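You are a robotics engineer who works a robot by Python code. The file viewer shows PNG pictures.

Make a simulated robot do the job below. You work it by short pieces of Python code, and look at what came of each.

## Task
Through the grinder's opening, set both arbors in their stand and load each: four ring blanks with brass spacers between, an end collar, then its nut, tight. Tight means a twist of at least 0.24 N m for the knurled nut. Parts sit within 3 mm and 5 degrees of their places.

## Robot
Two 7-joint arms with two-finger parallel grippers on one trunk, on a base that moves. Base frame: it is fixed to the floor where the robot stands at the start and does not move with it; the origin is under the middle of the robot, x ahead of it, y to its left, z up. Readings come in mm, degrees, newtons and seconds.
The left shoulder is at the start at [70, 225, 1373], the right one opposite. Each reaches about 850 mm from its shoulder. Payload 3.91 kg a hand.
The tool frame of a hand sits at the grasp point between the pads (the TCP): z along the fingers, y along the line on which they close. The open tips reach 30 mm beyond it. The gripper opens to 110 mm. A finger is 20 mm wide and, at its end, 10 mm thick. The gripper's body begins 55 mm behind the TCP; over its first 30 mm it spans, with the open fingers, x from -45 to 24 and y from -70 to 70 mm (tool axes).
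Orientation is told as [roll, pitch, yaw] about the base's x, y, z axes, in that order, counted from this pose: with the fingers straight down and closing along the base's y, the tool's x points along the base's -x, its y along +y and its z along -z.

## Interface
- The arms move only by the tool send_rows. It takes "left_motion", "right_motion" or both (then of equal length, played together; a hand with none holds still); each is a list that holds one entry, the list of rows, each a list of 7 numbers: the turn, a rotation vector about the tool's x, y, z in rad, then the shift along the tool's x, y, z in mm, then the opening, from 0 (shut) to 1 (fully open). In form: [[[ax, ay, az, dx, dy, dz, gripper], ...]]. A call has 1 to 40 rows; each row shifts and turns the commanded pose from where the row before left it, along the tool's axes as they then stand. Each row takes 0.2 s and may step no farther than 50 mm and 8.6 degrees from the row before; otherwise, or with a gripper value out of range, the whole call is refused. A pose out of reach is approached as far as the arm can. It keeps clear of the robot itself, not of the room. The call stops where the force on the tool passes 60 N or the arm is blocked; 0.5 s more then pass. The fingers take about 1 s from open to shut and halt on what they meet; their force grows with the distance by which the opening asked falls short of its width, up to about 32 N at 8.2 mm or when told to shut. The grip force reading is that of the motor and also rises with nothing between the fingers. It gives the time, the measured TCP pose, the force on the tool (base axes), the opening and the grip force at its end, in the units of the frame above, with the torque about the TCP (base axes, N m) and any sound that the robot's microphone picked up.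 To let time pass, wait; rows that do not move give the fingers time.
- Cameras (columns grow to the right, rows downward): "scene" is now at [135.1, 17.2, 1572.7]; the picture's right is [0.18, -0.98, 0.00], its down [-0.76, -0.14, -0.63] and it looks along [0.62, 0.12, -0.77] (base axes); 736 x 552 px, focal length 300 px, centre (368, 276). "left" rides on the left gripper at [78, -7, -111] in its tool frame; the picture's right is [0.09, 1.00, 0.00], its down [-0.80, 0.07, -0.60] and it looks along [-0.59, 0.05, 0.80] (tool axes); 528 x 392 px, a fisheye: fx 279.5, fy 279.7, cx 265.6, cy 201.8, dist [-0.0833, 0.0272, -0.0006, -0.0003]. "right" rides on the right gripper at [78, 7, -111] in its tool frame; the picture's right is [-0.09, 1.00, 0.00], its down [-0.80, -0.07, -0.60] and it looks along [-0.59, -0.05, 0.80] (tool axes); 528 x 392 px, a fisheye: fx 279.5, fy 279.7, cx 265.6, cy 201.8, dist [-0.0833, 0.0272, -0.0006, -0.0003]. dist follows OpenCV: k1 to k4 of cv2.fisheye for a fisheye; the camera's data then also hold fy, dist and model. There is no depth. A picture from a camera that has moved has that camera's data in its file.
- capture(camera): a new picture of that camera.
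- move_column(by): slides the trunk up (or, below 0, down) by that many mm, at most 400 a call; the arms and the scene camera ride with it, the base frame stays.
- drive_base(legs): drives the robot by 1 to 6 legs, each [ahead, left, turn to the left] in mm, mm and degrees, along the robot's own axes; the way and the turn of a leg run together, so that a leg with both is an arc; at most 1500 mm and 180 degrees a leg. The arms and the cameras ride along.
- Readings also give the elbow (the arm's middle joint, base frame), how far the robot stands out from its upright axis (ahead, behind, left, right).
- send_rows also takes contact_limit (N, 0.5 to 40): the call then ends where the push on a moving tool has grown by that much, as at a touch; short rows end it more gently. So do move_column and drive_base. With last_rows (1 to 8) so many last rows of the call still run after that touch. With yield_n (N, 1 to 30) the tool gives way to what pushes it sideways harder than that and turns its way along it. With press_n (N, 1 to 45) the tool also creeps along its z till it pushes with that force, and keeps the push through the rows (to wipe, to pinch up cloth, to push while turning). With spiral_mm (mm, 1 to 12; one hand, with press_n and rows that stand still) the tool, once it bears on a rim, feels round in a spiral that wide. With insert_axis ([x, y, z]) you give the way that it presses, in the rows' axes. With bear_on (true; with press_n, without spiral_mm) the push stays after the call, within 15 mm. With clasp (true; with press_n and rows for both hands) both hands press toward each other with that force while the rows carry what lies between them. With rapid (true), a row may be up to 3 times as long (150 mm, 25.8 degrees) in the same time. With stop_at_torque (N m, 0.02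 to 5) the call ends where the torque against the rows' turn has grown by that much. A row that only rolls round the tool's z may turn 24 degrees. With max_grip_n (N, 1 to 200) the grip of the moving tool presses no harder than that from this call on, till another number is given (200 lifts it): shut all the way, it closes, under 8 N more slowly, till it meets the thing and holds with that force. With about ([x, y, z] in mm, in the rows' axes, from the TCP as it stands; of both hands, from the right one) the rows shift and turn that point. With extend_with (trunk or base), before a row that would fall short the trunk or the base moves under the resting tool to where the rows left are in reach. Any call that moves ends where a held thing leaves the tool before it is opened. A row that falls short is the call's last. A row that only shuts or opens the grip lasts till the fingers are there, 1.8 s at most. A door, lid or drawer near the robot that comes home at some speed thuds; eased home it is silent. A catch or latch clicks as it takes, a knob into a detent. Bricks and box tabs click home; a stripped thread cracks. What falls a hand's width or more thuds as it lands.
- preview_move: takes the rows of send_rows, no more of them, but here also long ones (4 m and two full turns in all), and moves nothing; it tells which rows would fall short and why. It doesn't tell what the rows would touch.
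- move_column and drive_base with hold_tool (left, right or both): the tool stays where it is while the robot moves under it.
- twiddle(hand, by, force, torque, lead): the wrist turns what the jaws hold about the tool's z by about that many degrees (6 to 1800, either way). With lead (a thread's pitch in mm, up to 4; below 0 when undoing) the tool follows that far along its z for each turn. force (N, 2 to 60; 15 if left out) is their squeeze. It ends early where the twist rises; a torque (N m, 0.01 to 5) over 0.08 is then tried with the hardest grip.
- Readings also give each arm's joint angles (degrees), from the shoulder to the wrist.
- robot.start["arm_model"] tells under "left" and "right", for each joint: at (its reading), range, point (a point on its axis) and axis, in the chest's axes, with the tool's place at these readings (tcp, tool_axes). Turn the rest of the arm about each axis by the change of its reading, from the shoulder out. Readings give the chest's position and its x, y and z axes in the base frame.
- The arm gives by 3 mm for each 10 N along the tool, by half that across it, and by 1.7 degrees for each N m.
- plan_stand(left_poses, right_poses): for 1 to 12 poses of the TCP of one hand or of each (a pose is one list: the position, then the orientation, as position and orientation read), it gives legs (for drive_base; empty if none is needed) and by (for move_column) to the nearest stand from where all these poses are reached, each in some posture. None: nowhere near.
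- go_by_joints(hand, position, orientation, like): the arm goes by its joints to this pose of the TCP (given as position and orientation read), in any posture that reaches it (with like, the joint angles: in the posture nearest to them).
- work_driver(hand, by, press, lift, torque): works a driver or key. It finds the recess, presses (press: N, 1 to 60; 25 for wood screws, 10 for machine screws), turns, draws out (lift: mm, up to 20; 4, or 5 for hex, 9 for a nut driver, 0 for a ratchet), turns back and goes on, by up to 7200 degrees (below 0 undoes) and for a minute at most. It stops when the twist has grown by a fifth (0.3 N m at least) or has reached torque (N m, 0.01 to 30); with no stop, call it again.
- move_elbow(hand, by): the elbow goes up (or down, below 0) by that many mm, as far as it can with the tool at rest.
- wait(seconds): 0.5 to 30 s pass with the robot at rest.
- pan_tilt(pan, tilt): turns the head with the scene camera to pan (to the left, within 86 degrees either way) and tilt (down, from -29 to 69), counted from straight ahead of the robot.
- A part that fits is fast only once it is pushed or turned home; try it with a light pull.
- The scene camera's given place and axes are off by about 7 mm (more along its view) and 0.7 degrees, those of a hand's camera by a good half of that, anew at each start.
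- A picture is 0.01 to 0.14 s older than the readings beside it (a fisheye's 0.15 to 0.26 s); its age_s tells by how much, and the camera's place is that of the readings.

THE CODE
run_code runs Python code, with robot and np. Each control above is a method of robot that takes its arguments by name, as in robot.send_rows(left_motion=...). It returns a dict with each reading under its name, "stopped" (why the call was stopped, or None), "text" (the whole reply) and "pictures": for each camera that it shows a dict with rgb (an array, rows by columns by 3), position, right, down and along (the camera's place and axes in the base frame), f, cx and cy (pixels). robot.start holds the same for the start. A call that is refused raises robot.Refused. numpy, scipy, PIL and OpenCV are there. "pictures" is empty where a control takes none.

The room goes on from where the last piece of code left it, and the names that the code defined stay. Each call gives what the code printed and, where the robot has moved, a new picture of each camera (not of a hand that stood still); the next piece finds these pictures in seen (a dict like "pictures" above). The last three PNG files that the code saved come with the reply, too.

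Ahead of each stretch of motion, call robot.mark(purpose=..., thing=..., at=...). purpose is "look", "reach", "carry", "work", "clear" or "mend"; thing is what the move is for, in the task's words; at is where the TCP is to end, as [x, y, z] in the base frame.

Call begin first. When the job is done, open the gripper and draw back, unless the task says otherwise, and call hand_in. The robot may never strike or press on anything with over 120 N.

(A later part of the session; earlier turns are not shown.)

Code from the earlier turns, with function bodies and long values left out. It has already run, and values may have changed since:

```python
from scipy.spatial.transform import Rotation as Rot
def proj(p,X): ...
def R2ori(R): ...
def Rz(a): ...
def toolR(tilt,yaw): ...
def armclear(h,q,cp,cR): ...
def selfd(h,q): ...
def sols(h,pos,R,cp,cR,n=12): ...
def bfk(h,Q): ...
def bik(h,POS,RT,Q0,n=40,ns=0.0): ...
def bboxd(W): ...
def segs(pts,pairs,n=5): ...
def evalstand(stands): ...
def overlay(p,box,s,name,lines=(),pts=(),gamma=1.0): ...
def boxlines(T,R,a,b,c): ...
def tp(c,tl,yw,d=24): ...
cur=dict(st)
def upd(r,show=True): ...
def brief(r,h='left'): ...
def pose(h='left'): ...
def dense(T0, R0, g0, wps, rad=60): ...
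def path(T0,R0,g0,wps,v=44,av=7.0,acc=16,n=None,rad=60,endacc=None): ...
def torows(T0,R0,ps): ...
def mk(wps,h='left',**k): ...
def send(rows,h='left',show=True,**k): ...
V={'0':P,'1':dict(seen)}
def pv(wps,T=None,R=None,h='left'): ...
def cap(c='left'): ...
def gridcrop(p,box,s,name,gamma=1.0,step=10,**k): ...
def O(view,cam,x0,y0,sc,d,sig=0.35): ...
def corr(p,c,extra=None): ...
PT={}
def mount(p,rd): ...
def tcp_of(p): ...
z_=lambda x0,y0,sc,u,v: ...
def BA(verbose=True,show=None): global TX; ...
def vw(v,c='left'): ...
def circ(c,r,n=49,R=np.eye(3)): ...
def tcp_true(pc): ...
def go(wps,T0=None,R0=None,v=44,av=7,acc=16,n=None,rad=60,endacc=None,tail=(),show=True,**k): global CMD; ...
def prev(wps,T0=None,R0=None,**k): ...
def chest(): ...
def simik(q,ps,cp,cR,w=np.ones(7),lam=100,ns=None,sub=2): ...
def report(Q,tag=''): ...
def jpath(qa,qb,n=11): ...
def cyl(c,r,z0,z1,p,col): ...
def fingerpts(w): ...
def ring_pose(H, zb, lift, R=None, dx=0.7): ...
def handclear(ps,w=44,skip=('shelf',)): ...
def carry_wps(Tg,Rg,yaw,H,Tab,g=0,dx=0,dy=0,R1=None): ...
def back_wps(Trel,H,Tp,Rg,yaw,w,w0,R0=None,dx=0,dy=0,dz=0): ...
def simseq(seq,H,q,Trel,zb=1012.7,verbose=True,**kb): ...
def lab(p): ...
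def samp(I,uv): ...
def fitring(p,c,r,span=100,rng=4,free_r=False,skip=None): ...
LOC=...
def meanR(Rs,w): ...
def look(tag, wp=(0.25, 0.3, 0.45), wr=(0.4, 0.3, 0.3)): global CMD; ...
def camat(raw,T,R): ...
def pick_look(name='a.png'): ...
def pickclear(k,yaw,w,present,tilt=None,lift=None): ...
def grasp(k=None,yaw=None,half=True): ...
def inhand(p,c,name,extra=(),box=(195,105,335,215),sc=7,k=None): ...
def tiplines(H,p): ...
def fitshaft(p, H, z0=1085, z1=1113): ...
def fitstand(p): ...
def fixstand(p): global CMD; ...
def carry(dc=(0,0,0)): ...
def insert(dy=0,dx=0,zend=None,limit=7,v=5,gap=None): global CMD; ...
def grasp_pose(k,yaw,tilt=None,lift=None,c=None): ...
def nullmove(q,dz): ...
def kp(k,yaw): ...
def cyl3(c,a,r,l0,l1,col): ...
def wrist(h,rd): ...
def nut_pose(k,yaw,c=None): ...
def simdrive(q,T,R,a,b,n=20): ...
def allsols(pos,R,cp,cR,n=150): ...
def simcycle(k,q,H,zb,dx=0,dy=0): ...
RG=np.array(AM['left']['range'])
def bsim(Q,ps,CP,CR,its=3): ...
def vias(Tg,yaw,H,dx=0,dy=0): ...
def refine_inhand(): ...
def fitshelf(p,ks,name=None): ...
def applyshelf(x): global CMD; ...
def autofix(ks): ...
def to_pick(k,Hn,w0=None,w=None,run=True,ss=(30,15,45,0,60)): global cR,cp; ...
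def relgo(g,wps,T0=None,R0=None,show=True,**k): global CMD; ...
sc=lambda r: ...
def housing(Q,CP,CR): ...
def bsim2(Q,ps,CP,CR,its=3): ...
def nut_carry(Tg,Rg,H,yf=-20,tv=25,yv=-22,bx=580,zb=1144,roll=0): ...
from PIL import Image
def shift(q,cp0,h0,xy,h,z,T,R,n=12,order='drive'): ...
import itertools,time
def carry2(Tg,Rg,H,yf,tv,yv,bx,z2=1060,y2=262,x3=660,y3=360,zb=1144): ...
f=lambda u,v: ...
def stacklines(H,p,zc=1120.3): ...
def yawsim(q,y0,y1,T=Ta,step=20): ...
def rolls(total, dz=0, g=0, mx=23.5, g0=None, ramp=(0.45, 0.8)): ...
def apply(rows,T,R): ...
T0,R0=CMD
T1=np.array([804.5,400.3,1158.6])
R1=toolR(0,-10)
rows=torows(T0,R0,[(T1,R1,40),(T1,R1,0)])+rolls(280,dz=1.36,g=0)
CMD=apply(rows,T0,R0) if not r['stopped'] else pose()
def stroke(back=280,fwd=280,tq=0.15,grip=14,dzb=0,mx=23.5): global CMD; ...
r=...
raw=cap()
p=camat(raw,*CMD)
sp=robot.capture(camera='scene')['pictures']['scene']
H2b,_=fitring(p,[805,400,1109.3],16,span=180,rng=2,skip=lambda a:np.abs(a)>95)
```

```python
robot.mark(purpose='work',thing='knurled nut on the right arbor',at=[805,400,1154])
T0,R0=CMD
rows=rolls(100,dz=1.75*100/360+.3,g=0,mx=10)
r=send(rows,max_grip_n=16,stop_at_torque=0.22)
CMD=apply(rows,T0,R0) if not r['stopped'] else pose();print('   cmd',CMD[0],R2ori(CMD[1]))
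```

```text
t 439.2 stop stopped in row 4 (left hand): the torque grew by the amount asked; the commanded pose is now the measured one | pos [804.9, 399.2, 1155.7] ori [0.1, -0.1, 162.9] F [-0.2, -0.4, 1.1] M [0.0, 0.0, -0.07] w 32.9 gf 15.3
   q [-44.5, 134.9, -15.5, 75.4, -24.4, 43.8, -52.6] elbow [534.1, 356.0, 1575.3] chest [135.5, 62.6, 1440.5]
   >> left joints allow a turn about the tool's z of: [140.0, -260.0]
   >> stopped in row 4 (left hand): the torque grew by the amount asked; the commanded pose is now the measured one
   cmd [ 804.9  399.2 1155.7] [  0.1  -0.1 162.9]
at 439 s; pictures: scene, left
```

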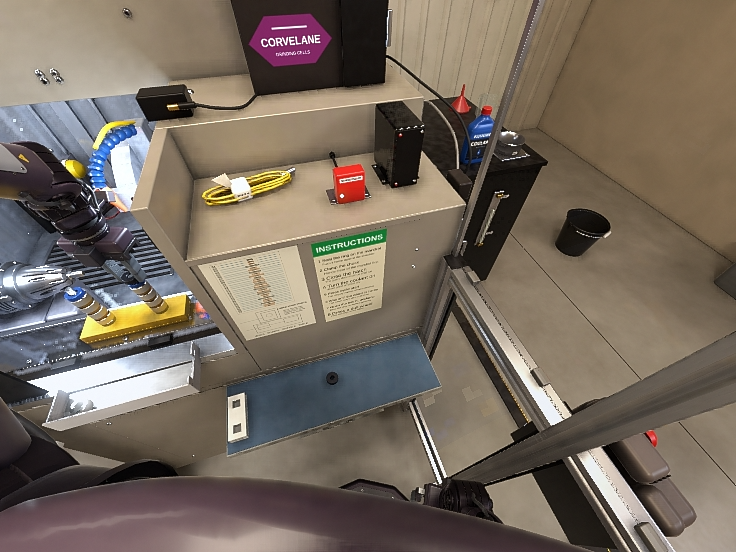

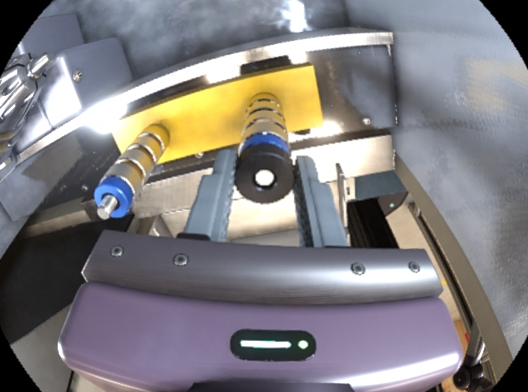

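```python
robot.mark(purpose='work',thing='knurled nut on the right arbor',at=[805,399,1155])
T0,R0=CMD
rows=[[0,0,0,0,0,0,0]]+[[0,0,float(np.radians(2)),0,0,0.01,0]]*30
r=send(rows,max_grip_n=28,stop_at_torque=0.45)
CMD=apply(rows,T0,R0) if not r['stopped'] else pose();print('   cmd',CMD[0],R2ori(CMD[1]));print([l for l in r['text'].split('\n') if 'sound' in l or 'hear' in l])
```

```text
t 448.4 stop None | pos [805.0, 400.3, 1156.2] ori [0.2, 0.3, 103.6] F [-1.4, -2.0, 0.3] M [-0.04, 0.05, 0.3] w 32.9 gf 25.5
   q [-45.3, 137.7, -20.0, 76.2, -16.2, 44.9, -106.2] elbow [535.4, 342.4, 1582.4] chest [135.5, 62.5, 1440.7]
   >> left joints allow a turn about the tool's z of: [80.0, -320.0]
   cmd [ 804.9  399.2 1155.4] [  0.14   0.04 102.9 ]
[]
at 448 s; pictures: scene, left
```

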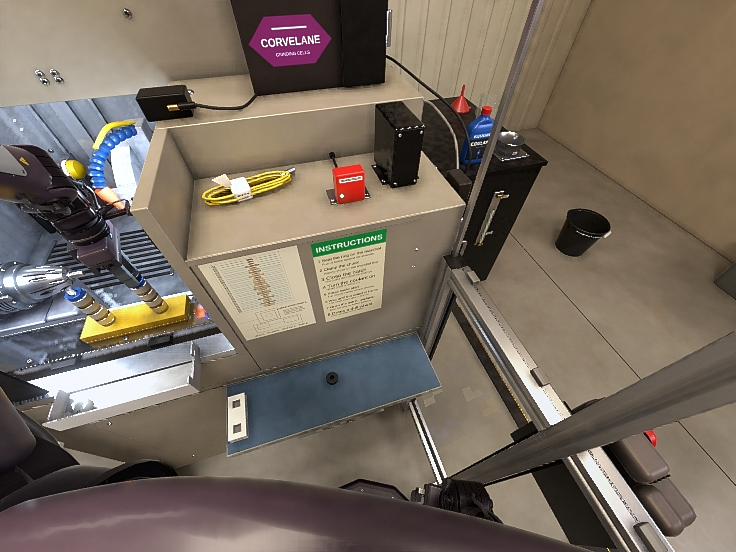

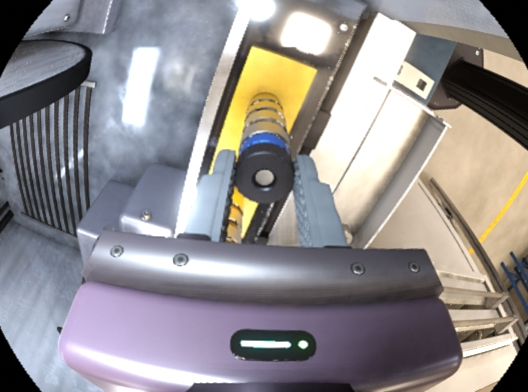

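```python
Ms=[]
for i in range(3):
    r=robot.wait(seconds=.5);Ms.append(r['left_ft_torque'])
print(Ms,r['left_mean force'],r['left_finger_force'])
raw=cap();p=camat(raw,*CMD)
overlay(p,(220,85,315,215),8,'a.png',[],gamma=.7)
sp=robot.capture(camera='scene')['pictures']['scene']
overlay(sp,(50,255,200,345),7,'b.png',[],gamma=.8)
```

```text
[[-0.08, 0.1, 0.2], [-0.08, 0.07, 0.15], [-0.09, 0.07, 0.14]] [-2.08, -1.59, 0.62] 25.5
at 450 s; pictures: scene, a.png, b.png
```

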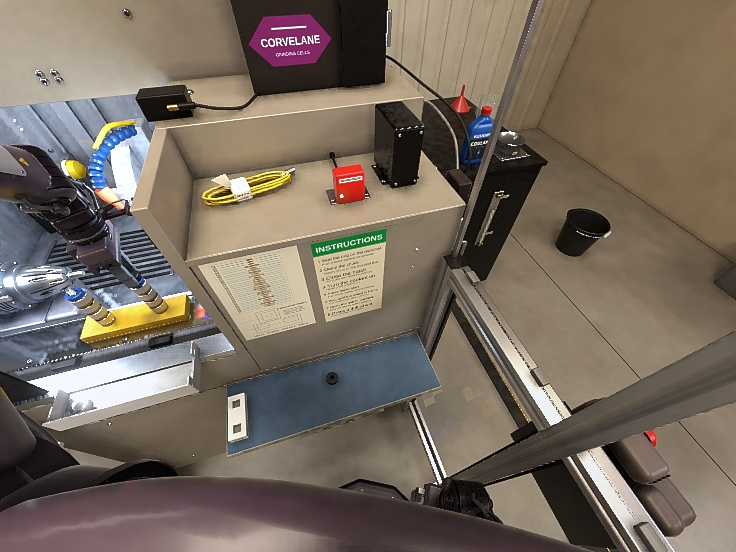

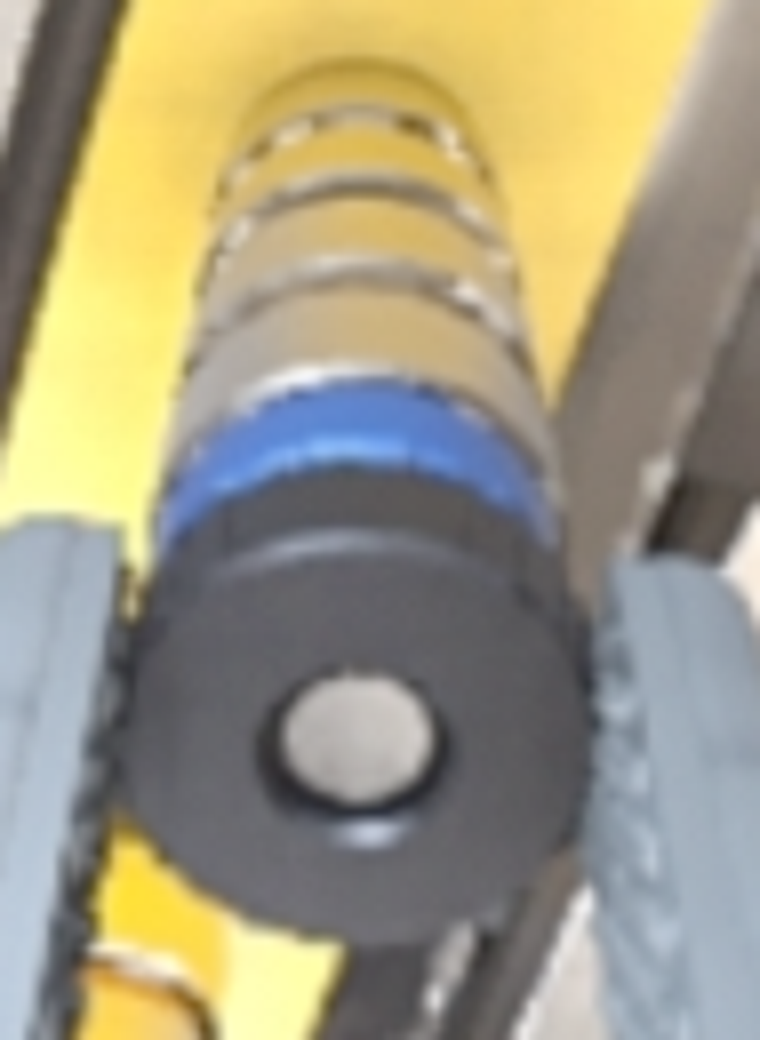

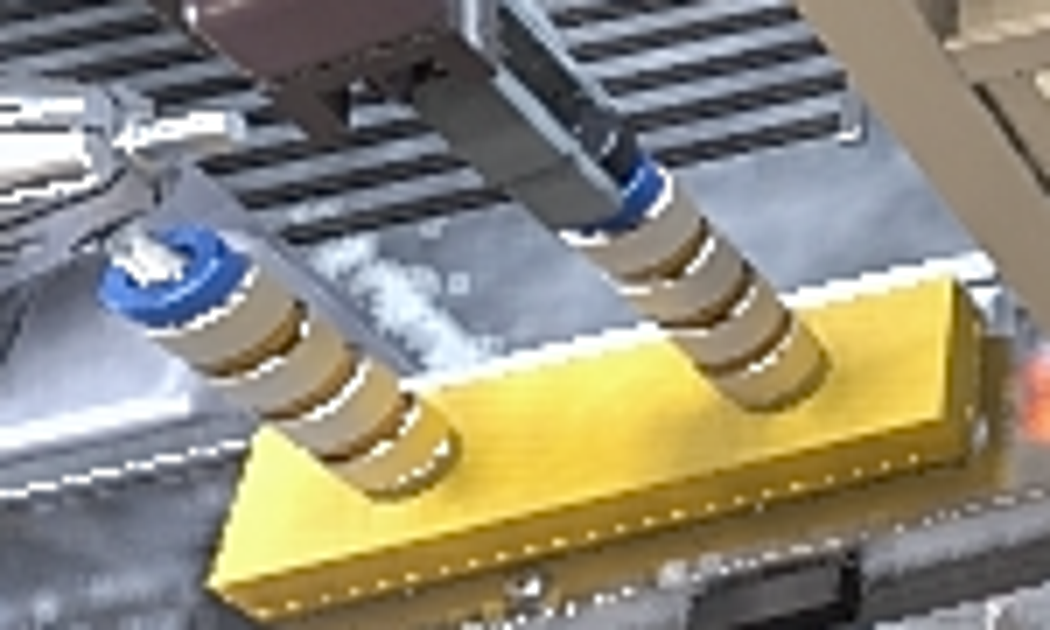

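```python
robot.mark(purpose='work',thing='knurled nut on the right arbor',at=[805,399,1155])
T0,R0=CMD
rows=[[0,0,0,0,0,0,0]]+[[0,0,float(np.radians(3)),0,0,0.01,0]]*6
r=send(rows,max_grip_n=200,stop_at_torque=0.45)
CMD=apply(rows,T0,R0) if not r['stopped'] else pose();print('   cmd',CMD[0],R2ori(CMD[1]))
# low views of the nuts taken earlier
out=[]
for k,v in V.items():
    for cam,pp in (v.items() if isinstance(v,dict) else []):
        if not isinstance(pp,dict) or 'rgb' not in pp or k.startswith('n2'): continue
        for n in('N1','N2'):
            d=np.array(pp['position'])-LOC[n];el=np.degrees(np.arctan2(d[2],np.linalg.norm(d[:2])));uv=proj(pp,LOC[n][None])[0]
            if 10<uv[0]<pp['rgb'].shape[1]-10 and 10<uv[1]<pp['rgb'].shape[0]*.62 and -d@np.array(pp['along'])>0: out.append((round(el),round(np.linalg.norm(d)),k,cam,n,uv.round()))
out.sort(key=lambda a:a[0]);print(out[:14])
```

```text
t 452.1 stop None | pos [804.9, 400.5, 1156.1] ori [0.4, 0.0, 85.4] F [-0.9, -1.2, 0.8] M [0.05, 0.02, 0.36] w 32.7 gf 32.1
   q [-44.9, 137.5, -19.4, 76.3, -17.9, 44.7, -125.4] elbow [537.1, 343.9, 1577.7] chest [134.3, 61.9, 1439.6]
   >> left joints allow a turn about the tool's z of: [60.0, -340.0]
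   cmd [ 804.9   399.2  1155.34] [ 0.12  0.08 84.9 ]
[(11, 308, 'S1grip', 'left', 'N2', array([ 19., 179.])), (12, 276, 'S1grip', 'left', 'N1', array([128., 201.])), (12, 303, 'B3grip', 'left', 'N2', array([ 22., 174.])), (14, 457, 'B2pre', 'left', 'N2', array([178., 238.])), (14, 251, 'B3grip', 'left', 'N1', array([131., 191.])), (14, 241, 'C2grip', 'left', 'N1', array([221., 205.])), (14, 257, 'C2grip', 'left', 'N2', array([ 82., 185.])), (15, 222, 'S3grip', 'left', 'N1', array([334., 207.])), (15, 243, 'B4grip', 'left', 'N2', array([ 20., 158.])), (15, 234, 'B5grip', 'left', 'N2', array([148., 189.])), (16, 317, 'S1pre', 'left', 'N2', array([ 27., 156.])), (17, 287, 'S1pre', 'left', 'N1', array([133., 177.])), (17, 314, 'B3pre', 'left', 'N2', array([ 34., 150.])), (17, 212, 'B5grip', 'left', 'N1', array([309., 196.]))]
at 452 s; pictures: scene, left
```

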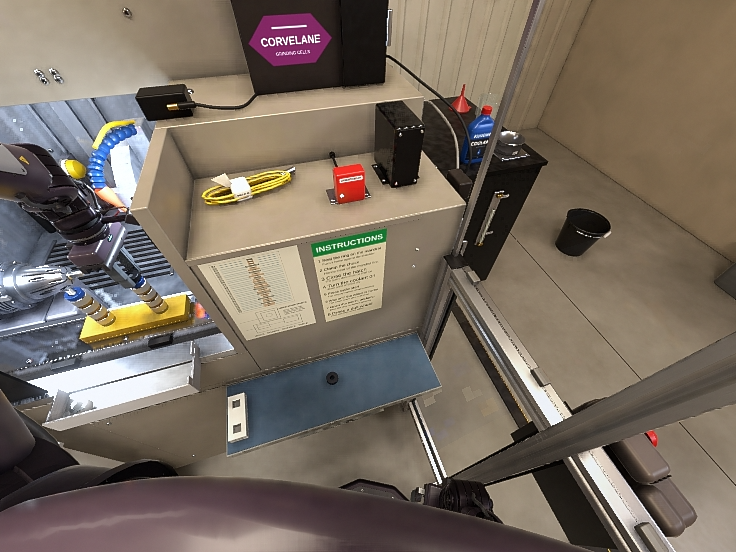

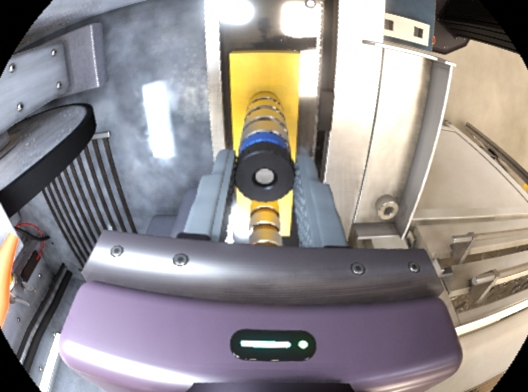

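```python
sel=[('S3grip','N1'),('B5grip','N1'),('B5grip','N2'),('C2grip','N1')]
ims=[]
for k,n in sel:
    pp=V[k]['left'];uv=proj(pp,LOC[n][None])[0];u,v=int(uv[0]),int(uv[1])
    ims.append(overlay(pp,(u-34,v-22,u+34,v+26),9,None,[],gamma=.5))
W=Image.new('RGB',(2*ims[0].width,2*ims[0].height))
for i,im in enumerate(ims): W.paste(im,((i%2)*im.width,(i//2)*im.height))
W.save('nuts.png')
```

```text
at 452 s; pictures: nuts.png
```

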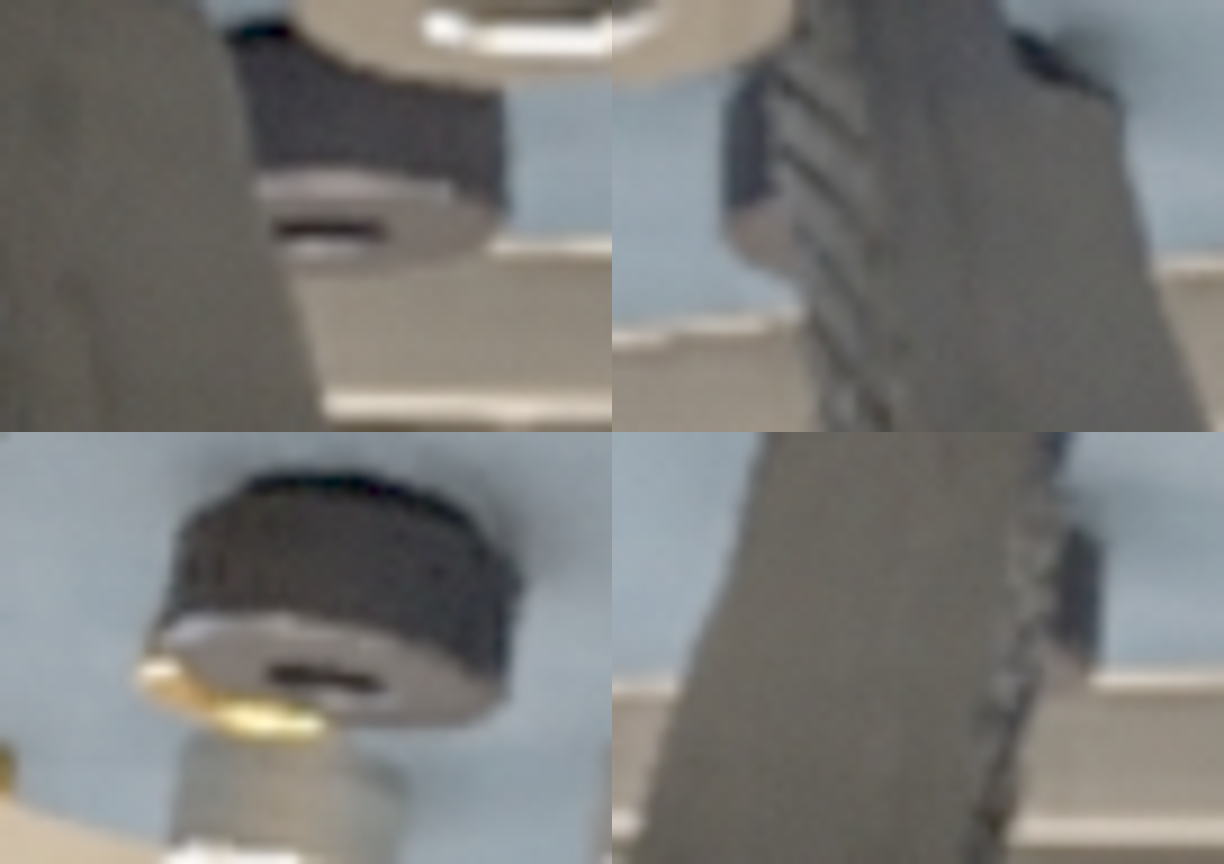

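```python
NH=16.0
cp,cR=chest();qc=np.array(cur['left_joint angles']);Tc=np.array([804.9,400,1155.8]);yc=-275.
LOC['N1']=np.array([593.5,23.5,795.5])
def withroll(ps,extra,u0,u1):
    # extra: roll (deg about tool z) still to be undone at the start; undone between the shares u0..u1 of the rows
    n=len(ps);u=np.clip((np.arange(1,n+1)/n-u0)/(u1-u0),0,1);s=.5*u+.5*(3*u**2-2*u**3)
    return [(p,R@Rot.from_rotvec([0,0,np.radians(extra*(1-x))]).as_matrix(),g) for (p,R,g),x in zip(ps,s)]
def ret_path(a,yawN=0):
    Tg1,Rg1=nut_pose('N1',yawN);Tp1=Tg1+[0,0,30];yn=-20
    w=[(Tc+[-3,0,32],toolR(0,yn),44,20),([a['x3'],a['y3'],a['z3']],toolR(a['tv']*.9,(a['yv']+yn)/2),44,80),([a['bx'],a['y2'],a['z2']],toolR(a['tv'],a['yv']),44,80),([a['x1'],a['y1'],a['z1']],toolR(a['tv']*a['k'],(a['yv']+yawN)/2),44,80),(Tp1,Rg1,44)]
    ps=path(Tc,toolR(0,yn),44,w,v=36,n=a.get('n'))
    return withroll(ps,yn-yc,a['u0'],a['u1'])
def evalp(q,ps):
    Q=simik(q,ps,cp,cR);N=len(Q);cl=housing(Q,np.tile(cp,(N,1)),np.tile(cR,(N,1,1)));mg=np.minimum(Q-RG[:,0],RG[:,1]-Q).min()
    T=bfk('left',Q)[0]@cR.T+cp;err=np.linalg.norm(T-np.array([p for p,_,_ in ps]),axis=1).max()
    return Q,mg,err,cl
rs=np.random.default_rng(1);res=[];t=time.time()
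while time.time()-t<60:
    u0=rs.uniform(0,.55);a=dict(x3=rs.uniform(620,690),y3=rs.uniform(370,430),z3=rs.uniform(1130,1200),bx=rs.uniform(500,590),y2=rs.uniform(240,320),z2=rs.uniform(1030,1120),x1=rs.uniform(500,580),y1=rs.uniform(80,150),z1=rs.uniform(900,980),tv=rs.uniform(0,28),yv=rs.uniform(-55,10),k=rs.uniform(.3,.9),u0=u0,u1=rs.uniform(u0+.42,min(1.0,u0+1)) if u0+.42<1 else 1)
    ps=ret_path(a);Q,mg,err,cl=evalp(qc,ps)
    if err<3 and mg>3: res.append((cl.min(),mg,a,Q[-1],len(ps)))
print(len(res));res.sort(key=lambda x:-x[0])
for c,mg,a,q,n in res[:14]: print('%.0f %.0f'%(c,mg),q.round(),n,{k:round(v,2) for k,v in a.items()},handclear(ret_path(a)[4:]))
```

```text
224
33 5 [  9.  13. -18.  70. -45. -68.  87.] 24 {'x3': 623.76, 'y3': 407.31, 'z3': 1189.93, 'bx': 504.73, 'y2': 256.06, 'z2': 1066.91, 'x1': 531.16, 'y1': 148.65, 'z1': 906.87, 'tv': 4.96, 'yv': -13.84, 'k': 0.37, 'u0': 0.38, 'u1': 0.92} (22, 'low', [594.0, 24.0, 842.0])
32 8 [  8.  13. -18.  70. -45. -69.  86.] 22 {'x3': 629.25, 'y3': 388.3, 'z3': 1158.54, 'bx': 569.53, 'y2': 294.93, 'z2': 1078.31, 'x1': 530.15, 'y1': 100.08, 'z1': 946.6, 'tv': 22.51, 'yv': -32.17, 'k': 0.47, 'u0': 0.48, 'u1': 0.9} (22, 'low', [594.0, 24.0, 842.0])
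32 4 [  8.  13. -18.  70. -45. -69.  86.] 22 {'x3': 681.05, 'y3': 380.92, 'z3': 1148.79, 'bx': 508.46, 'y2': 241.3, 'z2': 1054.75, 'x1': 536.07, 'y1': 83.17, 'z1': 911.54, 'tv': 19.15, 'yv': 1.1, 'k': 0.32, 'u0': 0.37, 'u1': 0.95} (13, 'wallR', [641.0, 348.0, 1127.0])
32 7 [  8.  13. -18.  71. -44. -69.  85.] 22 {'x3': 668.87, 'y3': 386.81, 'z3': 1143.34, 'bx': 520.77, 'y2': 241.85, 'z2': 1033.76, 'x1': 536.99, 'y1': 95.08, 'z1': 934.24, 'tv': 25.57, 'yv': -2.72, 'k': 0.8, 'u0': 0.26, 'u1': 0.98} (22, 'low', [594.0, 24.0, 842.0])
32 8 [  8.  13. -18.  71. -44. -69.  85.] 22 {'x3': 650.81, 'y3': 404.67, 'z3': 1146.55, 'bx': 568.26, 'y2': 248.92, 'z2': 1030.69, 'x1': 516.48, 'y1': 115.2, 'z1': 968.06, 'tv': 9.52, 'yv': -49.31, 'k': 0.89, 'u0': 0.32, 'u1': 0.92} (3, 'side', [568.0, 243.0, 1031.0])
31 8 [  7.  12. -17.  71. -43. -70.  83.] 23 {'x3': 642.77, 'y3': 407.6, 'z3': 1164.99, 'bx': 518.63, 'y2': 274.39, 'z2': 1066.08, 'x1': 506.35, 'y1': 141.53, 'z1': 923.66, 'tv': 9.02, 'yv': 6.99, 'k': 0.54, 'u0': 0.43, 'u1': 0.91} (22, 'low', [594.0, 24.0, 842.0])
31 4 [  7.  12. -17.  71. -43. -70.  83.] 22 {'x3': 646.02, 'y3': 377.02, 'z3': 1166.71, 'bx': 571.92, 'y2': 311.29, 'z2': 1118.03, 'x1': 529.42, 'y1': 97.62, 'z1': 908.87, 'tv': 12.21, 'yv': -2.54, 'k': 0.44, 'u0': 0.32, 'u1': 0.96} (16, 'wallR', [584.0, 315.0, 1119.0])
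29 8 [  9.  14. -20.  70. -47. -67.  89.] 22 {'x3': 650.03, 'y3': 413.32, 'z3': 1178.94, 'bx': 565.47, 'y2': 285.89, 'z2': 1072.0, 'x1': 525.24, 'y1': 118.02, 'z1': 943.8, 'tv': 17.06, 'yv': -51.43, 'k': 0.36, 'u0': 0.37, 'u1': 0.94} (22, 'low', [594.0, 24.0, 842.0])
29 8 [  7.  11. -16.  71. -40. -71.  80.] 22 {'x3': 629.67, 'y3': 374.55, 'z3': 1174.68, 'bx': 553.46, 'y2': 312.53, 'z2': 1089.24, 'x1': 572.56, 'y1': 116.55, 'z1': 950.1, 'tv': 23.05, 'yv': -28.19, 'k': 0.54, 'u0': 0.48, 'u1': 0.97} (17, 'wallR', [567.0, 171.0, 988.0])
29 8 [  6.  11. -15.  72. -40. -71.  79.] 22 {'x3': 630.72, 'y3': 423.23, 'z3': 1152.1, 'bx': 567.24, 'y2': 307.41, 'z2': 1084.45, 'x1': 557.54, 'y1': 124.25, 'z1': 974.45, 'tv': 21.8, 'yv': -27.68, 'k': 0.47, 'u0': 0.52, 'u1': 0.95} (20, 'wallR', [561.0, 164.0, 997.0])
29 8 [  6.  11. -15.  72. -40. -71.  79.] 23 {'x3': 640.27, 'y3': 384.3, 'z3': 1174.7, 'bx': 547.45, 'y2': 285.19, 'z2': 1049.32, 'x1': 525.49, 'y1': 132.64, 'z1': 928.67, 'tv': 21.21, 'yv': -51.97, 'k': 0.87, 'u0': 0.46, 'u1': 0.9} (22, 'low', [594.0, 24.0, 842.0])
29 7 [  6.  11. -15.  72. -40. -71.  79.] 22 {'x3': 636.58, 'y3': 418.07, 'z3': 1174.97, 'bx': 572.14, 'y2': 272.08, 'z2': 1070.52, 'x1': 573.94, 'y1': 84.99, 'z1': 912.5, 'tv': 27.24, 'yv': 4.36, 'k': 0.39, 'u0': 0.45, 'u1': 1.0} (20, 'wallR', [592.0, 29.0, 849.0])
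29 5 [  6.  11. -15.  72. -39. -71.  78.] 23 {'x3': 623.32, 'y3': 377.28, 'z3': 1172.3, 'bx': 521.29, 'y2': 281.56, 'z2': 1077.73, 'x1': 532.07, 'y1': 135.97, 'z1': 916.2, 'tv': 21.14, 'yv': -28.07, 'k': 0.84, 'u0': 0.48, 'u1': 0.92} (22, 'low', [594.0, 24.0, 842.0])
28 5 [  6.  11. -15.  72. -39. -71.  78.] 22 {'x3': 657.95, 'y3': 376.73, 'z3': 1130.34, 'bx': 510.37, 'y2': 310.29, 'z2': 1056.94, 'x1': 559.67, 'y1': 145.62, 'z1': 928.39, 'tv': 26.08, 'yv': 2.34, 'k': 0.37, 'u0': 0.54, 'u1': 0.96} (22, 'low', [594.0, 24.0, 842.0])
at 452 s; pictures: none, as the robot has not moved
```

```python
ks=[k for k,v in V.items() if isinstance(v,dict) and 'scene' in v];print(ks)
cands=[(n,o) for n,o in list(globals().items()) if isinstance(o,dict) and 'rgb' in o and o['rgb'].shape[1]==736];print([(n,np.round(o['position'])) for n,o in cands])
sp0=robot.start['pictures']['scene'];print(sp0['position'],sp0['along'])
L=[]
for z,col in((1245,'red'),(1310,'lime')): L.append((circ([804,521,z],102),col))
for x in(668,700,750,800,850,900): L.append((np.linspace([x,634,1100],[x,634,1360],10),'cyan'))
for z in(1100,1150,1200,1250,1300,1341): L.append((np.linspace([668,634,z],[900,634,z],10),'yellow'))
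uv=proj(sp0,np.array([[804,560,1250.]]))[0];print(uv)
overlay(sp0,(0,40,300,330),4,'a.png',L,gamma=.7);overlay(sp0,(0,40,300,330),4,'b.png',[],gamma=.7)
```

```text
['0', '1', '2', '5']
[('sp', array([ 258.,   17., 1640.]))]
[ 135.1   17.2 1572.7] [ 0.62  0.12 -0.77]
[198.98 118.45]
at 452 s; pictures: a.png, b.png
```

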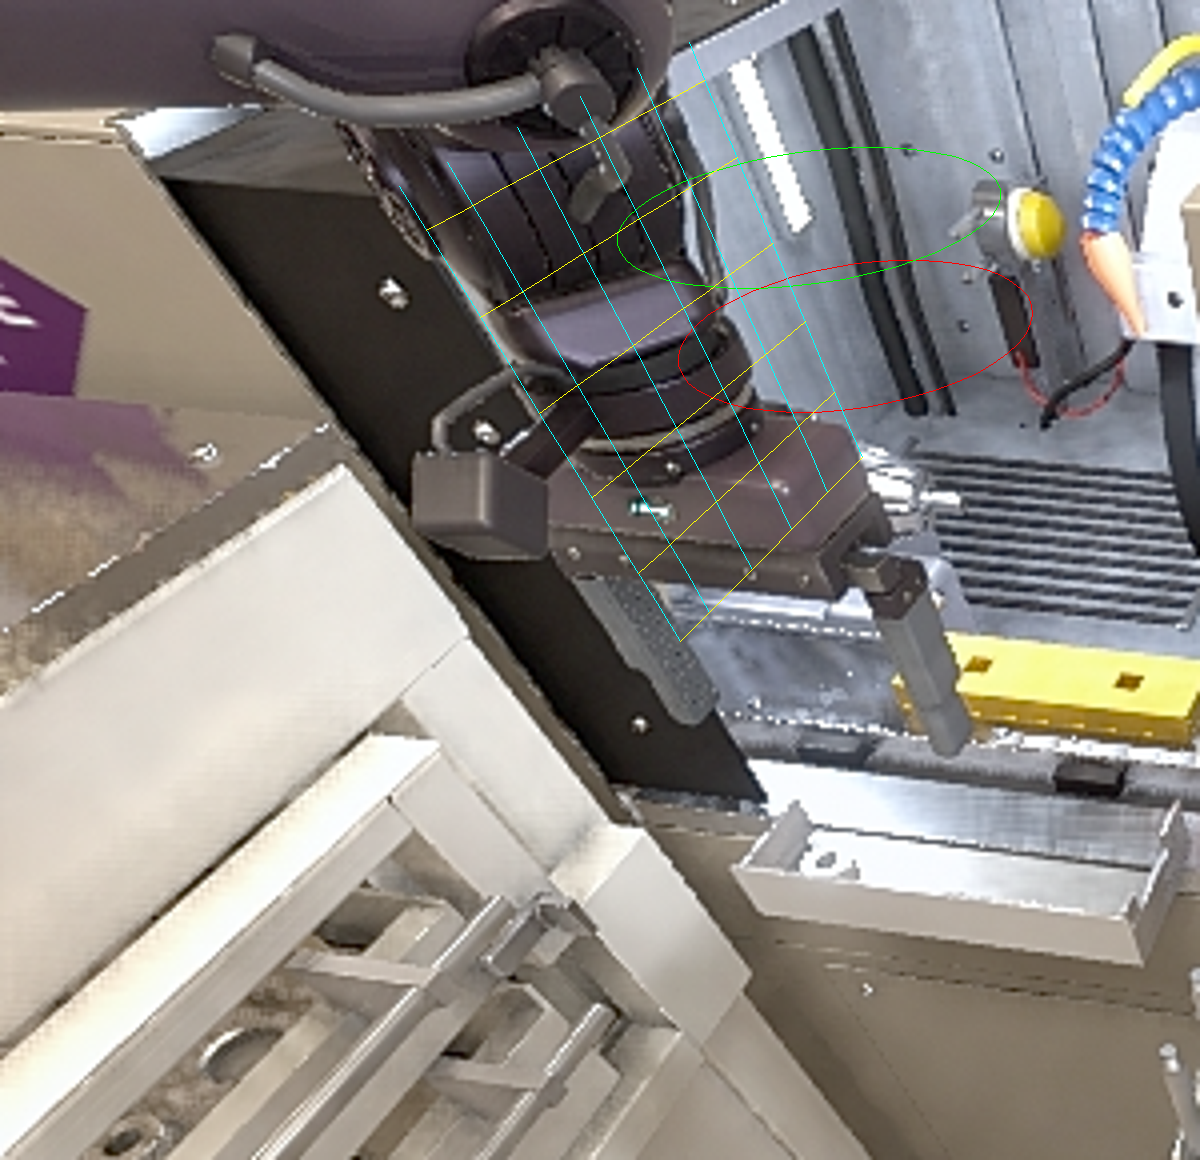

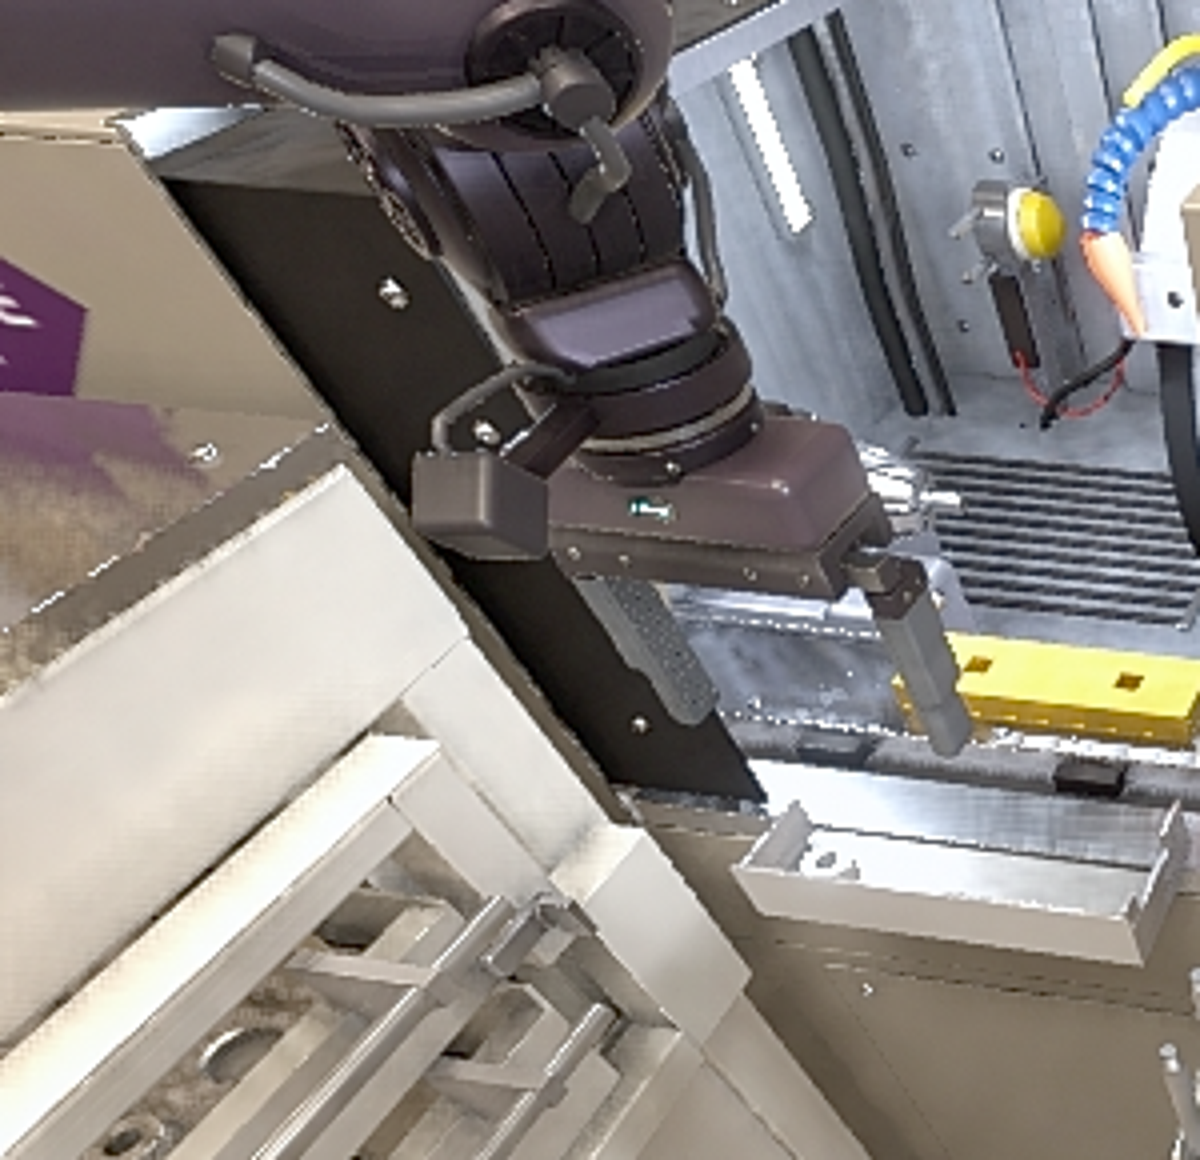

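```python
for k in ('2','5'):
    s_=V[k]['scene'];uv=proj(s_,np.array([[760,600,1260.]]))[0];print(k,np.round(s_['position']),uv)
    u,v=int(uv[0]),int(uv[1]);x0=max(0,u-120);y0=max(0,v-100)
    overlay(s_,(x0,y0,x0+260,y0+220),4.5,f'g{k}.png',L,gamma=.8)
```

```text
2 [ 200.   11. 1607.] [ 58.76 182.57]
5 [ 203.   12. 1607.] [ 58.06 182.79]
at 452 s; pictures: g2.png, g5.png
```

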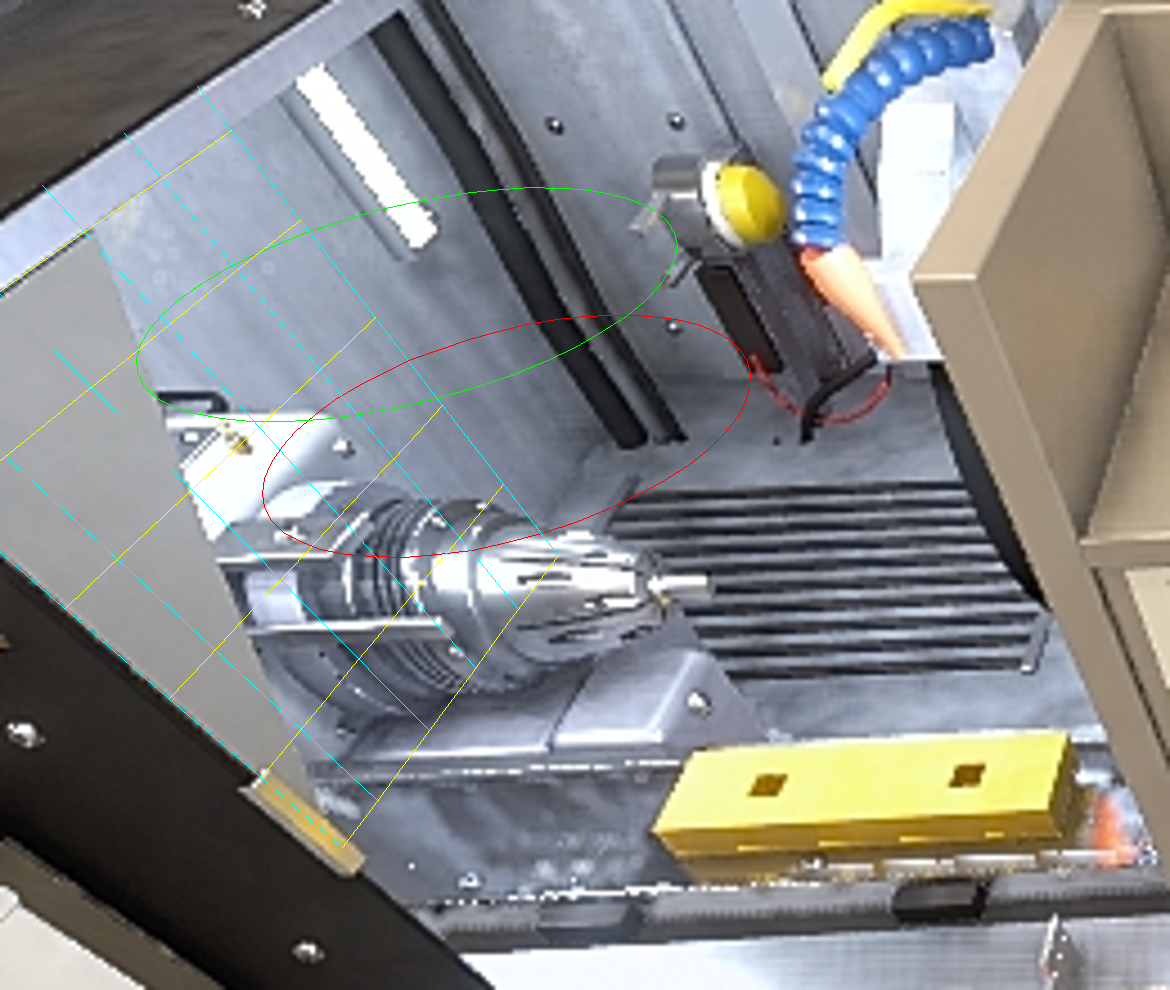

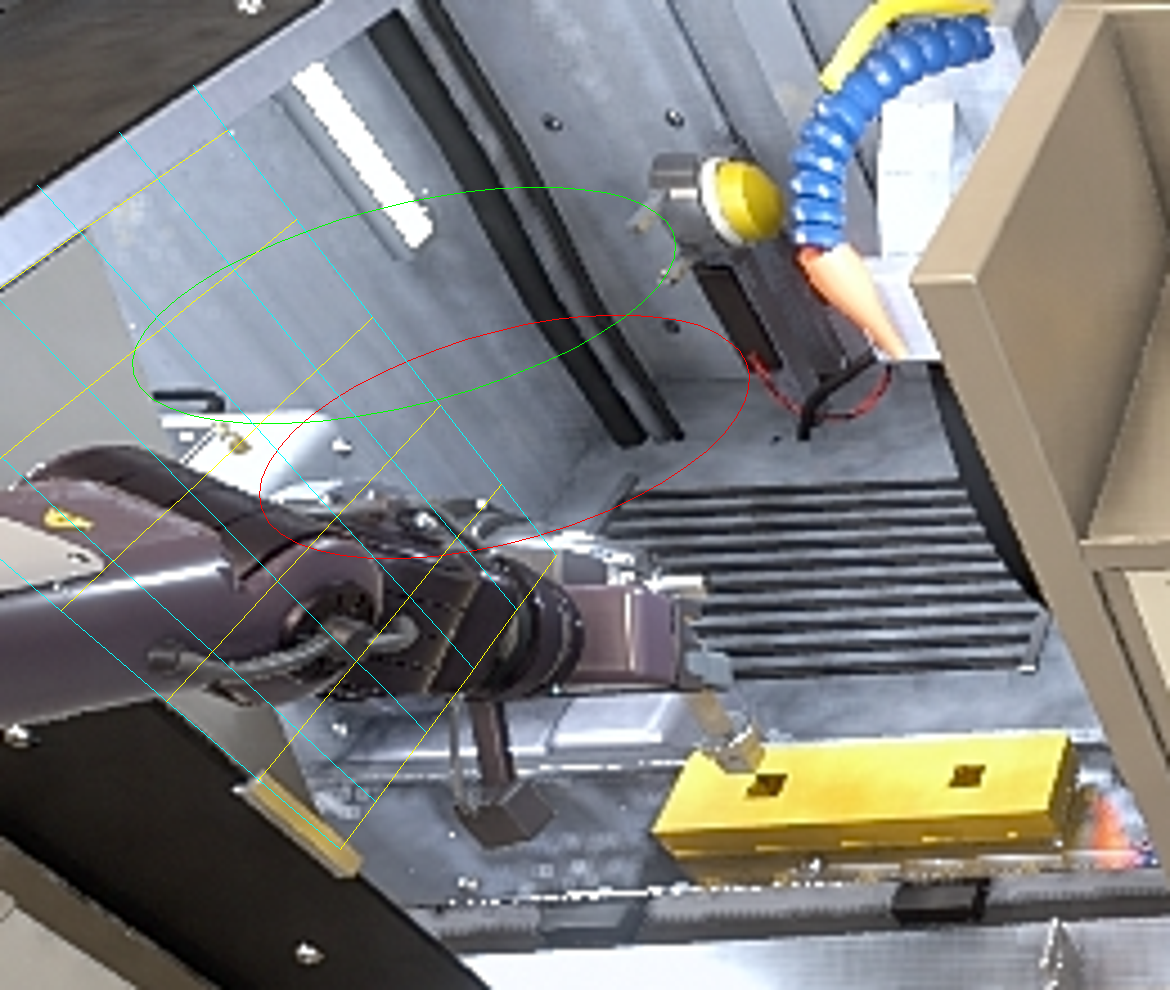

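```python
Tg1,Rg1=nut_pose('N1',0)
def carry3(b,Tg,Rg,H,yf=-10,zb=1143):
    Tab=np.array([H[0],H[1],zb+33]);Rf=toolR(0,yf)
    return [(Tg+[-4,0,40],Rg,0,25),([b['x1'],b['y1'],b['z1']],toolR(b['tv']*b['k'],b['yv']*b['k2']),0,80),([b['bx'],b['y2'],b['z2']],toolR(b['tv'],b['yv']),0,80),([b['x3'],b['y3'],b['z3']],toolR(b['tv']*b['k3'],(b['yv']+yf)/2),0,80),(Tab+[-25,-10,20],toolR(3,yf),0,30),(Tab,Rf,0)]
# family of start postures at the nut
seeds=np.array([[8+(-j3-18)*.55,13+(-j3-18)*.35,j3,62,-47,-60,100] for j3 in(-20,-24,-28,-32)],float);n=len(seeds);CP=np.tile(cp,(n,1));CR=np.tile(cR,(n,1,1))
S,_,_,_=bsim2(seeds,[(Tg1,Rg1,0)]*3,CP,CR,its=8);print(S.round(),housing(S,CP,CR).round())
resc=[];t=time.time()
while time.time()-t<70:
    b=dict(x3=rs.uniform(620,720),y3=rs.uniform(380,480),z3=rs.uniform(1130,1200),bx=rs.uniform(500,600),y2=rs.uniform(230,320),z2=rs.uniform(1020,1120),x1=rs.uniform(500,590),y1=rs.uniform(80,160),z1=rs.uniform(900,980),tv=rs.uniform(0,30),yv=rs.uniform(-70,10),k=rs.uniform(.2,.9),k2=rs.uniform(.3,1),k3=rs.uniform(.3,1))
    ps=path(Tg1,Rg1,0,carry3(b,Tg1,Rg1,PT['H1']),v=40);Qe,mg,err,cl=bsim2(S,ps,CP,CR)
    if (err<3).any(): resc.append((np.where(err<3,mg,-1),cl,b,Qe))
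print(len(resc))
for i in range(n):
    rr=sorted(resc,key=lambda x:-min(x[0][i],x[1][i]-8))[:30];c=0
    for m,cl,b,Qe in rr:
        hc=handclear(path(Tg1,Rg1,0,carry3(b,Tg1,Rg1,PT['H1']),v=40)[2:-4],36)
        if hc[0]>=22:
            print(i,m.round(),cl.round(),Qe[i].round(),{k:round(v,2) for k,v in b.items()},hc);c+=1
            if c>=3: break
```

```text
[[ 14.  17. -29.  62. -44. -59.  92.]
 [ 14.  17. -30.  62. -45. -59.  94.]
 [ 15.  18. -31.  62. -46. -58.  96.]
 [ 16.  18. -33.  62. -47. -57.  98.]] [26. 24. 22. 20.]
64
0 [14. 15. 16. 16.] [25. 23. 21. 19.] [-47. 128. -22.  58. -22.  55. 123.] {'x3': 676.35, 'y3': 454.65, 'z3': 1163.71, 'bx': 580.6, 'y2': 236.81, 'z2': 1034.89, 'x1': 505.68, 'y1': 112.55, 'z1': 915.87, 'tv': 27.75, 'yv': -57.58, 'k': 0.76, 'k2': 0.35, 'k3': 0.47} (38, 'stack1', [728.0, 483.0, 1180.0])
0 [13. 14. 15. 15.] [25. 23. 21. 19.] [-47. 127. -22.  58. -22.  55. 123.] {'x3': 679.88, 'y3': 424.33, 'z3': 1149.35, 'bx': 517.41, 'y2': 237.97, 'z2': 1030.48, 'x1': 542.6, 'y1': 98.37, 'z1': 914.94, 'tv': 22.65, 'yv': -67.16, 'k': 0.86, 'k2': 0.49, 'k3': 0.31} (30, 'stack1', [737.0, 474.0, 1176.0])
0 [13. 13. 14. 14.] [25. 23. 21. 19.] [-47. 128. -25.  59. -18.  55. 127.] {'x3': 690.75, 'y3': 478.43, 'z3': 1175.57, 'bx': 598.05, 'y2': 305.05, 'z2': 1096.82, 'x1': 543.13, 'y1': 125.93, 'z1': 919.77, 'tv': 26.24, 'yv': -68.93, 'k': 0.76, 'k2': 0.96, 'k3': 0.53} (30, 'stack1', [743.0, 497.0, 1188.0])
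1 [14. 15. 16. 16.] [25. 23. 21. 19.] [-47. 127. -22.  58. -24.  54. 122.] {'x3': 676.35, 'y3': 454.65, 'z3': 1163.71, 'bx': 580.6, 'y2': 236.81, 'z2': 1034.89, 'x1': 505.68, 'y1': 112.55, 'z1': 915.87, 'tv': 27.75, 'yv': -57.58, 'k': 0.76, 'k2': 0.35, 'k3': 0.47} (38, 'stack1', [728.0, 483.0, 1180.0])
1 [13. 14. 15. 15.] [25. 23. 21. 19.] [-47. 127. -21.  58. -24.  54. 122.] {'x3': 679.88, 'y3': 424.33, 'z3': 1149.35, 'bx': 517.41, 'y2': 237.97, 'z2': 1030.48, 'x1': 542.6, 'y1': 98.37, 'z1': 914.94, 'tv': 22.65, 'yv': -67.16, 'k': 0.86, 'k2': 0.49, 'k3': 0.31} (30, 'stack1', [737.0, 474.0, 1176.0])
1 [13. 13. 14. 14.] [25. 23. 21. 19.] [-47. 128. -24.  59. -19.  55. 126.] {'x3': 690.75, 'y3': 478.43, 'z3': 1175.57, 'bx': 598.05, 'y2': 305.05, 'z2': 1096.82, 'x1': 543.13, 'y1': 125.93, 'z1': 919.77, 'tv': 26.24, 'yv': -68.93, 'k': 0.76, 'k2': 0.96, 'k3': 0.53} (30, 'stack1', [743.0, 497.0, 1188.0])
2 [13. 14. 15. 15.] [25. 23. 21. 19.] [-47. 127. -20.  58. -26.  54. 120.] {'x3': 679.88, 'y3': 424.33, 'z3': 1149.35, 'bx': 517.41, 'y2': 237.97, 'z2': 1030.48, 'x1': 542.6, 'y1': 98.37, 'z1': 914.94, 'tv': 22.65, 'yv': -67.16, 'k': 0.86, 'k2': 0.49, 'k3': 0.31} (30, 'stack1', [737.0, 474.0, 1176.0])
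2 [14. 15. 16. 16.] [25. 23. 21. 19.] [-47. 127. -21.  58. -26.  54. 121.] {'x3': 676.35, 'y3': 454.65, 'z3': 1163.71, 'bx': 580.6, 'y2': 236.81, 'z2': 1034.89, 'x1': 505.68, 'y1': 112.55, 'z1': 915.87, 'tv': 27.75, 'yv': -57.58, 'k': 0.76, 'k2': 0.35, 'k3': 0.47} (38, 'stack1', [728.0, 483.0, 1180.0])
2 [13. 13. 14. 14.] [25. 23. 21. 19.] [-47. 128. -23.  59. -21.  55. 124.] {'x3': 690.75, 'y3': 478.43, 'z3': 1175.57, 'bx': 598.05, 'y2': 305.05, 'z2': 1096.82, 'x1': 543.13, 'y1': 125.93, 'z1': 919.77, 'tv': 26.24, 'yv': -68.93, 'k': 0.76, 'k2': 0.96, 'k3': 0.53} (30, 'stack1', [743.0, 497.0, 1188.0])
3 [-1. -1. -1. 14.] [25. 23. 21. 20.] [-48. 129. -27.  60. -13.  55. 130.] {'x3': 687.06, 'y3': 449.0, 'z3': 1141.66, 'bx': 586.46, 'y2': 265.5, 'z2': 1042.56, 'x1': 526.26, 'y1': 155.16, 'z1': 936.61, 'tv': 19.49, 'yv': -29.33, 'k': 0.9, 'k2': 0.81, 'k3': 0.88} (33, 'tray', [590.0, 272.0, 1041.0])
3 [-1. 11. 12. 12.] [25. 23. 21. 20.] [-48. 130. -29.  60.  -9.  56. 134.] {'x3': 691.89, 'y3': 406.03, 'z3': 1145.13, 'bx': 594.11, 'y2': 288.92, 'z2': 1046.17, 'x1': 500.27, 'y1': 108.27, 'z1': 948.84, 'tv': 26.27, 'yv': -42.65, 'k': 0.62, 'k2': 0.94, 'k3': 0.93} (30, 'stack1', [740.0, 464.0, 1173.0])
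3 [13. 14. 15. 15.] [25. 23. 21. 19.] [-47. 126. -19.  57. -28.  54. 118.] {'x3': 679.88, 'y3': 424.33, 'z3': 1149.35, 'bx': 517.41, 'y2': 237.97, 'z2': 1030.48, 'x1': 542.6, 'y1': 98.37, 'z1': 914.94, 'tv': 22.65, 'yv': -67.16, 'k': 0.86, 'k2': 0.49, 'k3': 0.31} (30, 'stack1', [737.0, 474.0, 1176.0])
at 452 s; pictures: none, as the robot has not moved
```

```python
BB=sorted(resc,key=lambda x:-min(x[0][0],x[1][0]-8))[0][2];print(BB)
res2=[];t=time.time()
while time.time()-t<75:
    u0=rs.uniform(0,.35);a=dict(x3=rs.uniform(620,690),y3=rs.uniform(385,440),z3=rs.uniform(1130,1200),bx=rs.uniform(500,570),y2=rs.uniform(240,320),z2=rs.uniform(1030,1120),x1=rs.uniform(500,560),y1=rs.uniform(80,150),z1=rs.uniform(900,980),tv=rs.uniform(5,28),yv=rs.uniform(-60,10),k=rs.uniform(.3,.9),u0=u0,u1=rs.uniform(u0+.55,min(.95,u0+.9)),n=24)
    ps=ret_path(a);Q,mg,err,cl=evalp(qc,ps+[(Tg1,Rg1,44)])
    if err<3 and mg>3 and -31<Q[-1,2]<-24 and cl.min()>21:
        hc=handclear(ps[3:-3]);res2.append((mg,cl.min(),a,Q[-1],hc,np.abs(np.diff(Q,axis=0))[:,:6].max()))
res2=[x for x in res2 if x[4][0]>=28];res2.sort(key=lambda x:-x[0]);print(len(res2))
for mg,c,a,q,hc,dq in res2[:10]: print('%.0f %.0f dq %.0f'%(mg,c,dq),q.round(),{k:round(v,2) for k,v in a.items()},hc)
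```

```text
{'x3': 699.4170064129337, 'y3': 431.42307262471667, 'z3': 1149.7982905788665, 'bx': 583.4628558301138, 'y2': 256.52037004795335, 'z2': 1057.0372481598001, 'x1': 516.8928412390643, 'y1': 101.44318076957958, 'z1': 901.9092178188786, 'tv': 21.95485522259895, 'yv': -67.03913720888355, 'k': 0.5059802596146146, 'k2': 0.6933779712263162, 'k3': 0.570225321901876}
1
3 30 dq 27 [ 12.  15. -25.  63. -41. -62.  86.] {'x3': 660.36, 'y3': 398.68, 'z3': 1188.67, 'bx': 517.34, 'y2': 310.33, 'z2': 1099.63, 'x1': 556.52, 'y1': 101.37, 'z1': 941.76, 'tv': 7.85, 'yv': -58.53, 'k': 0.81, 'u0': 0.31, 'u1': 0.91, 'n': 24} (30, 'wallR', [538.0, 202.0, 1018.0])
at 452 s; pictures: none, as the robot has not moved
```

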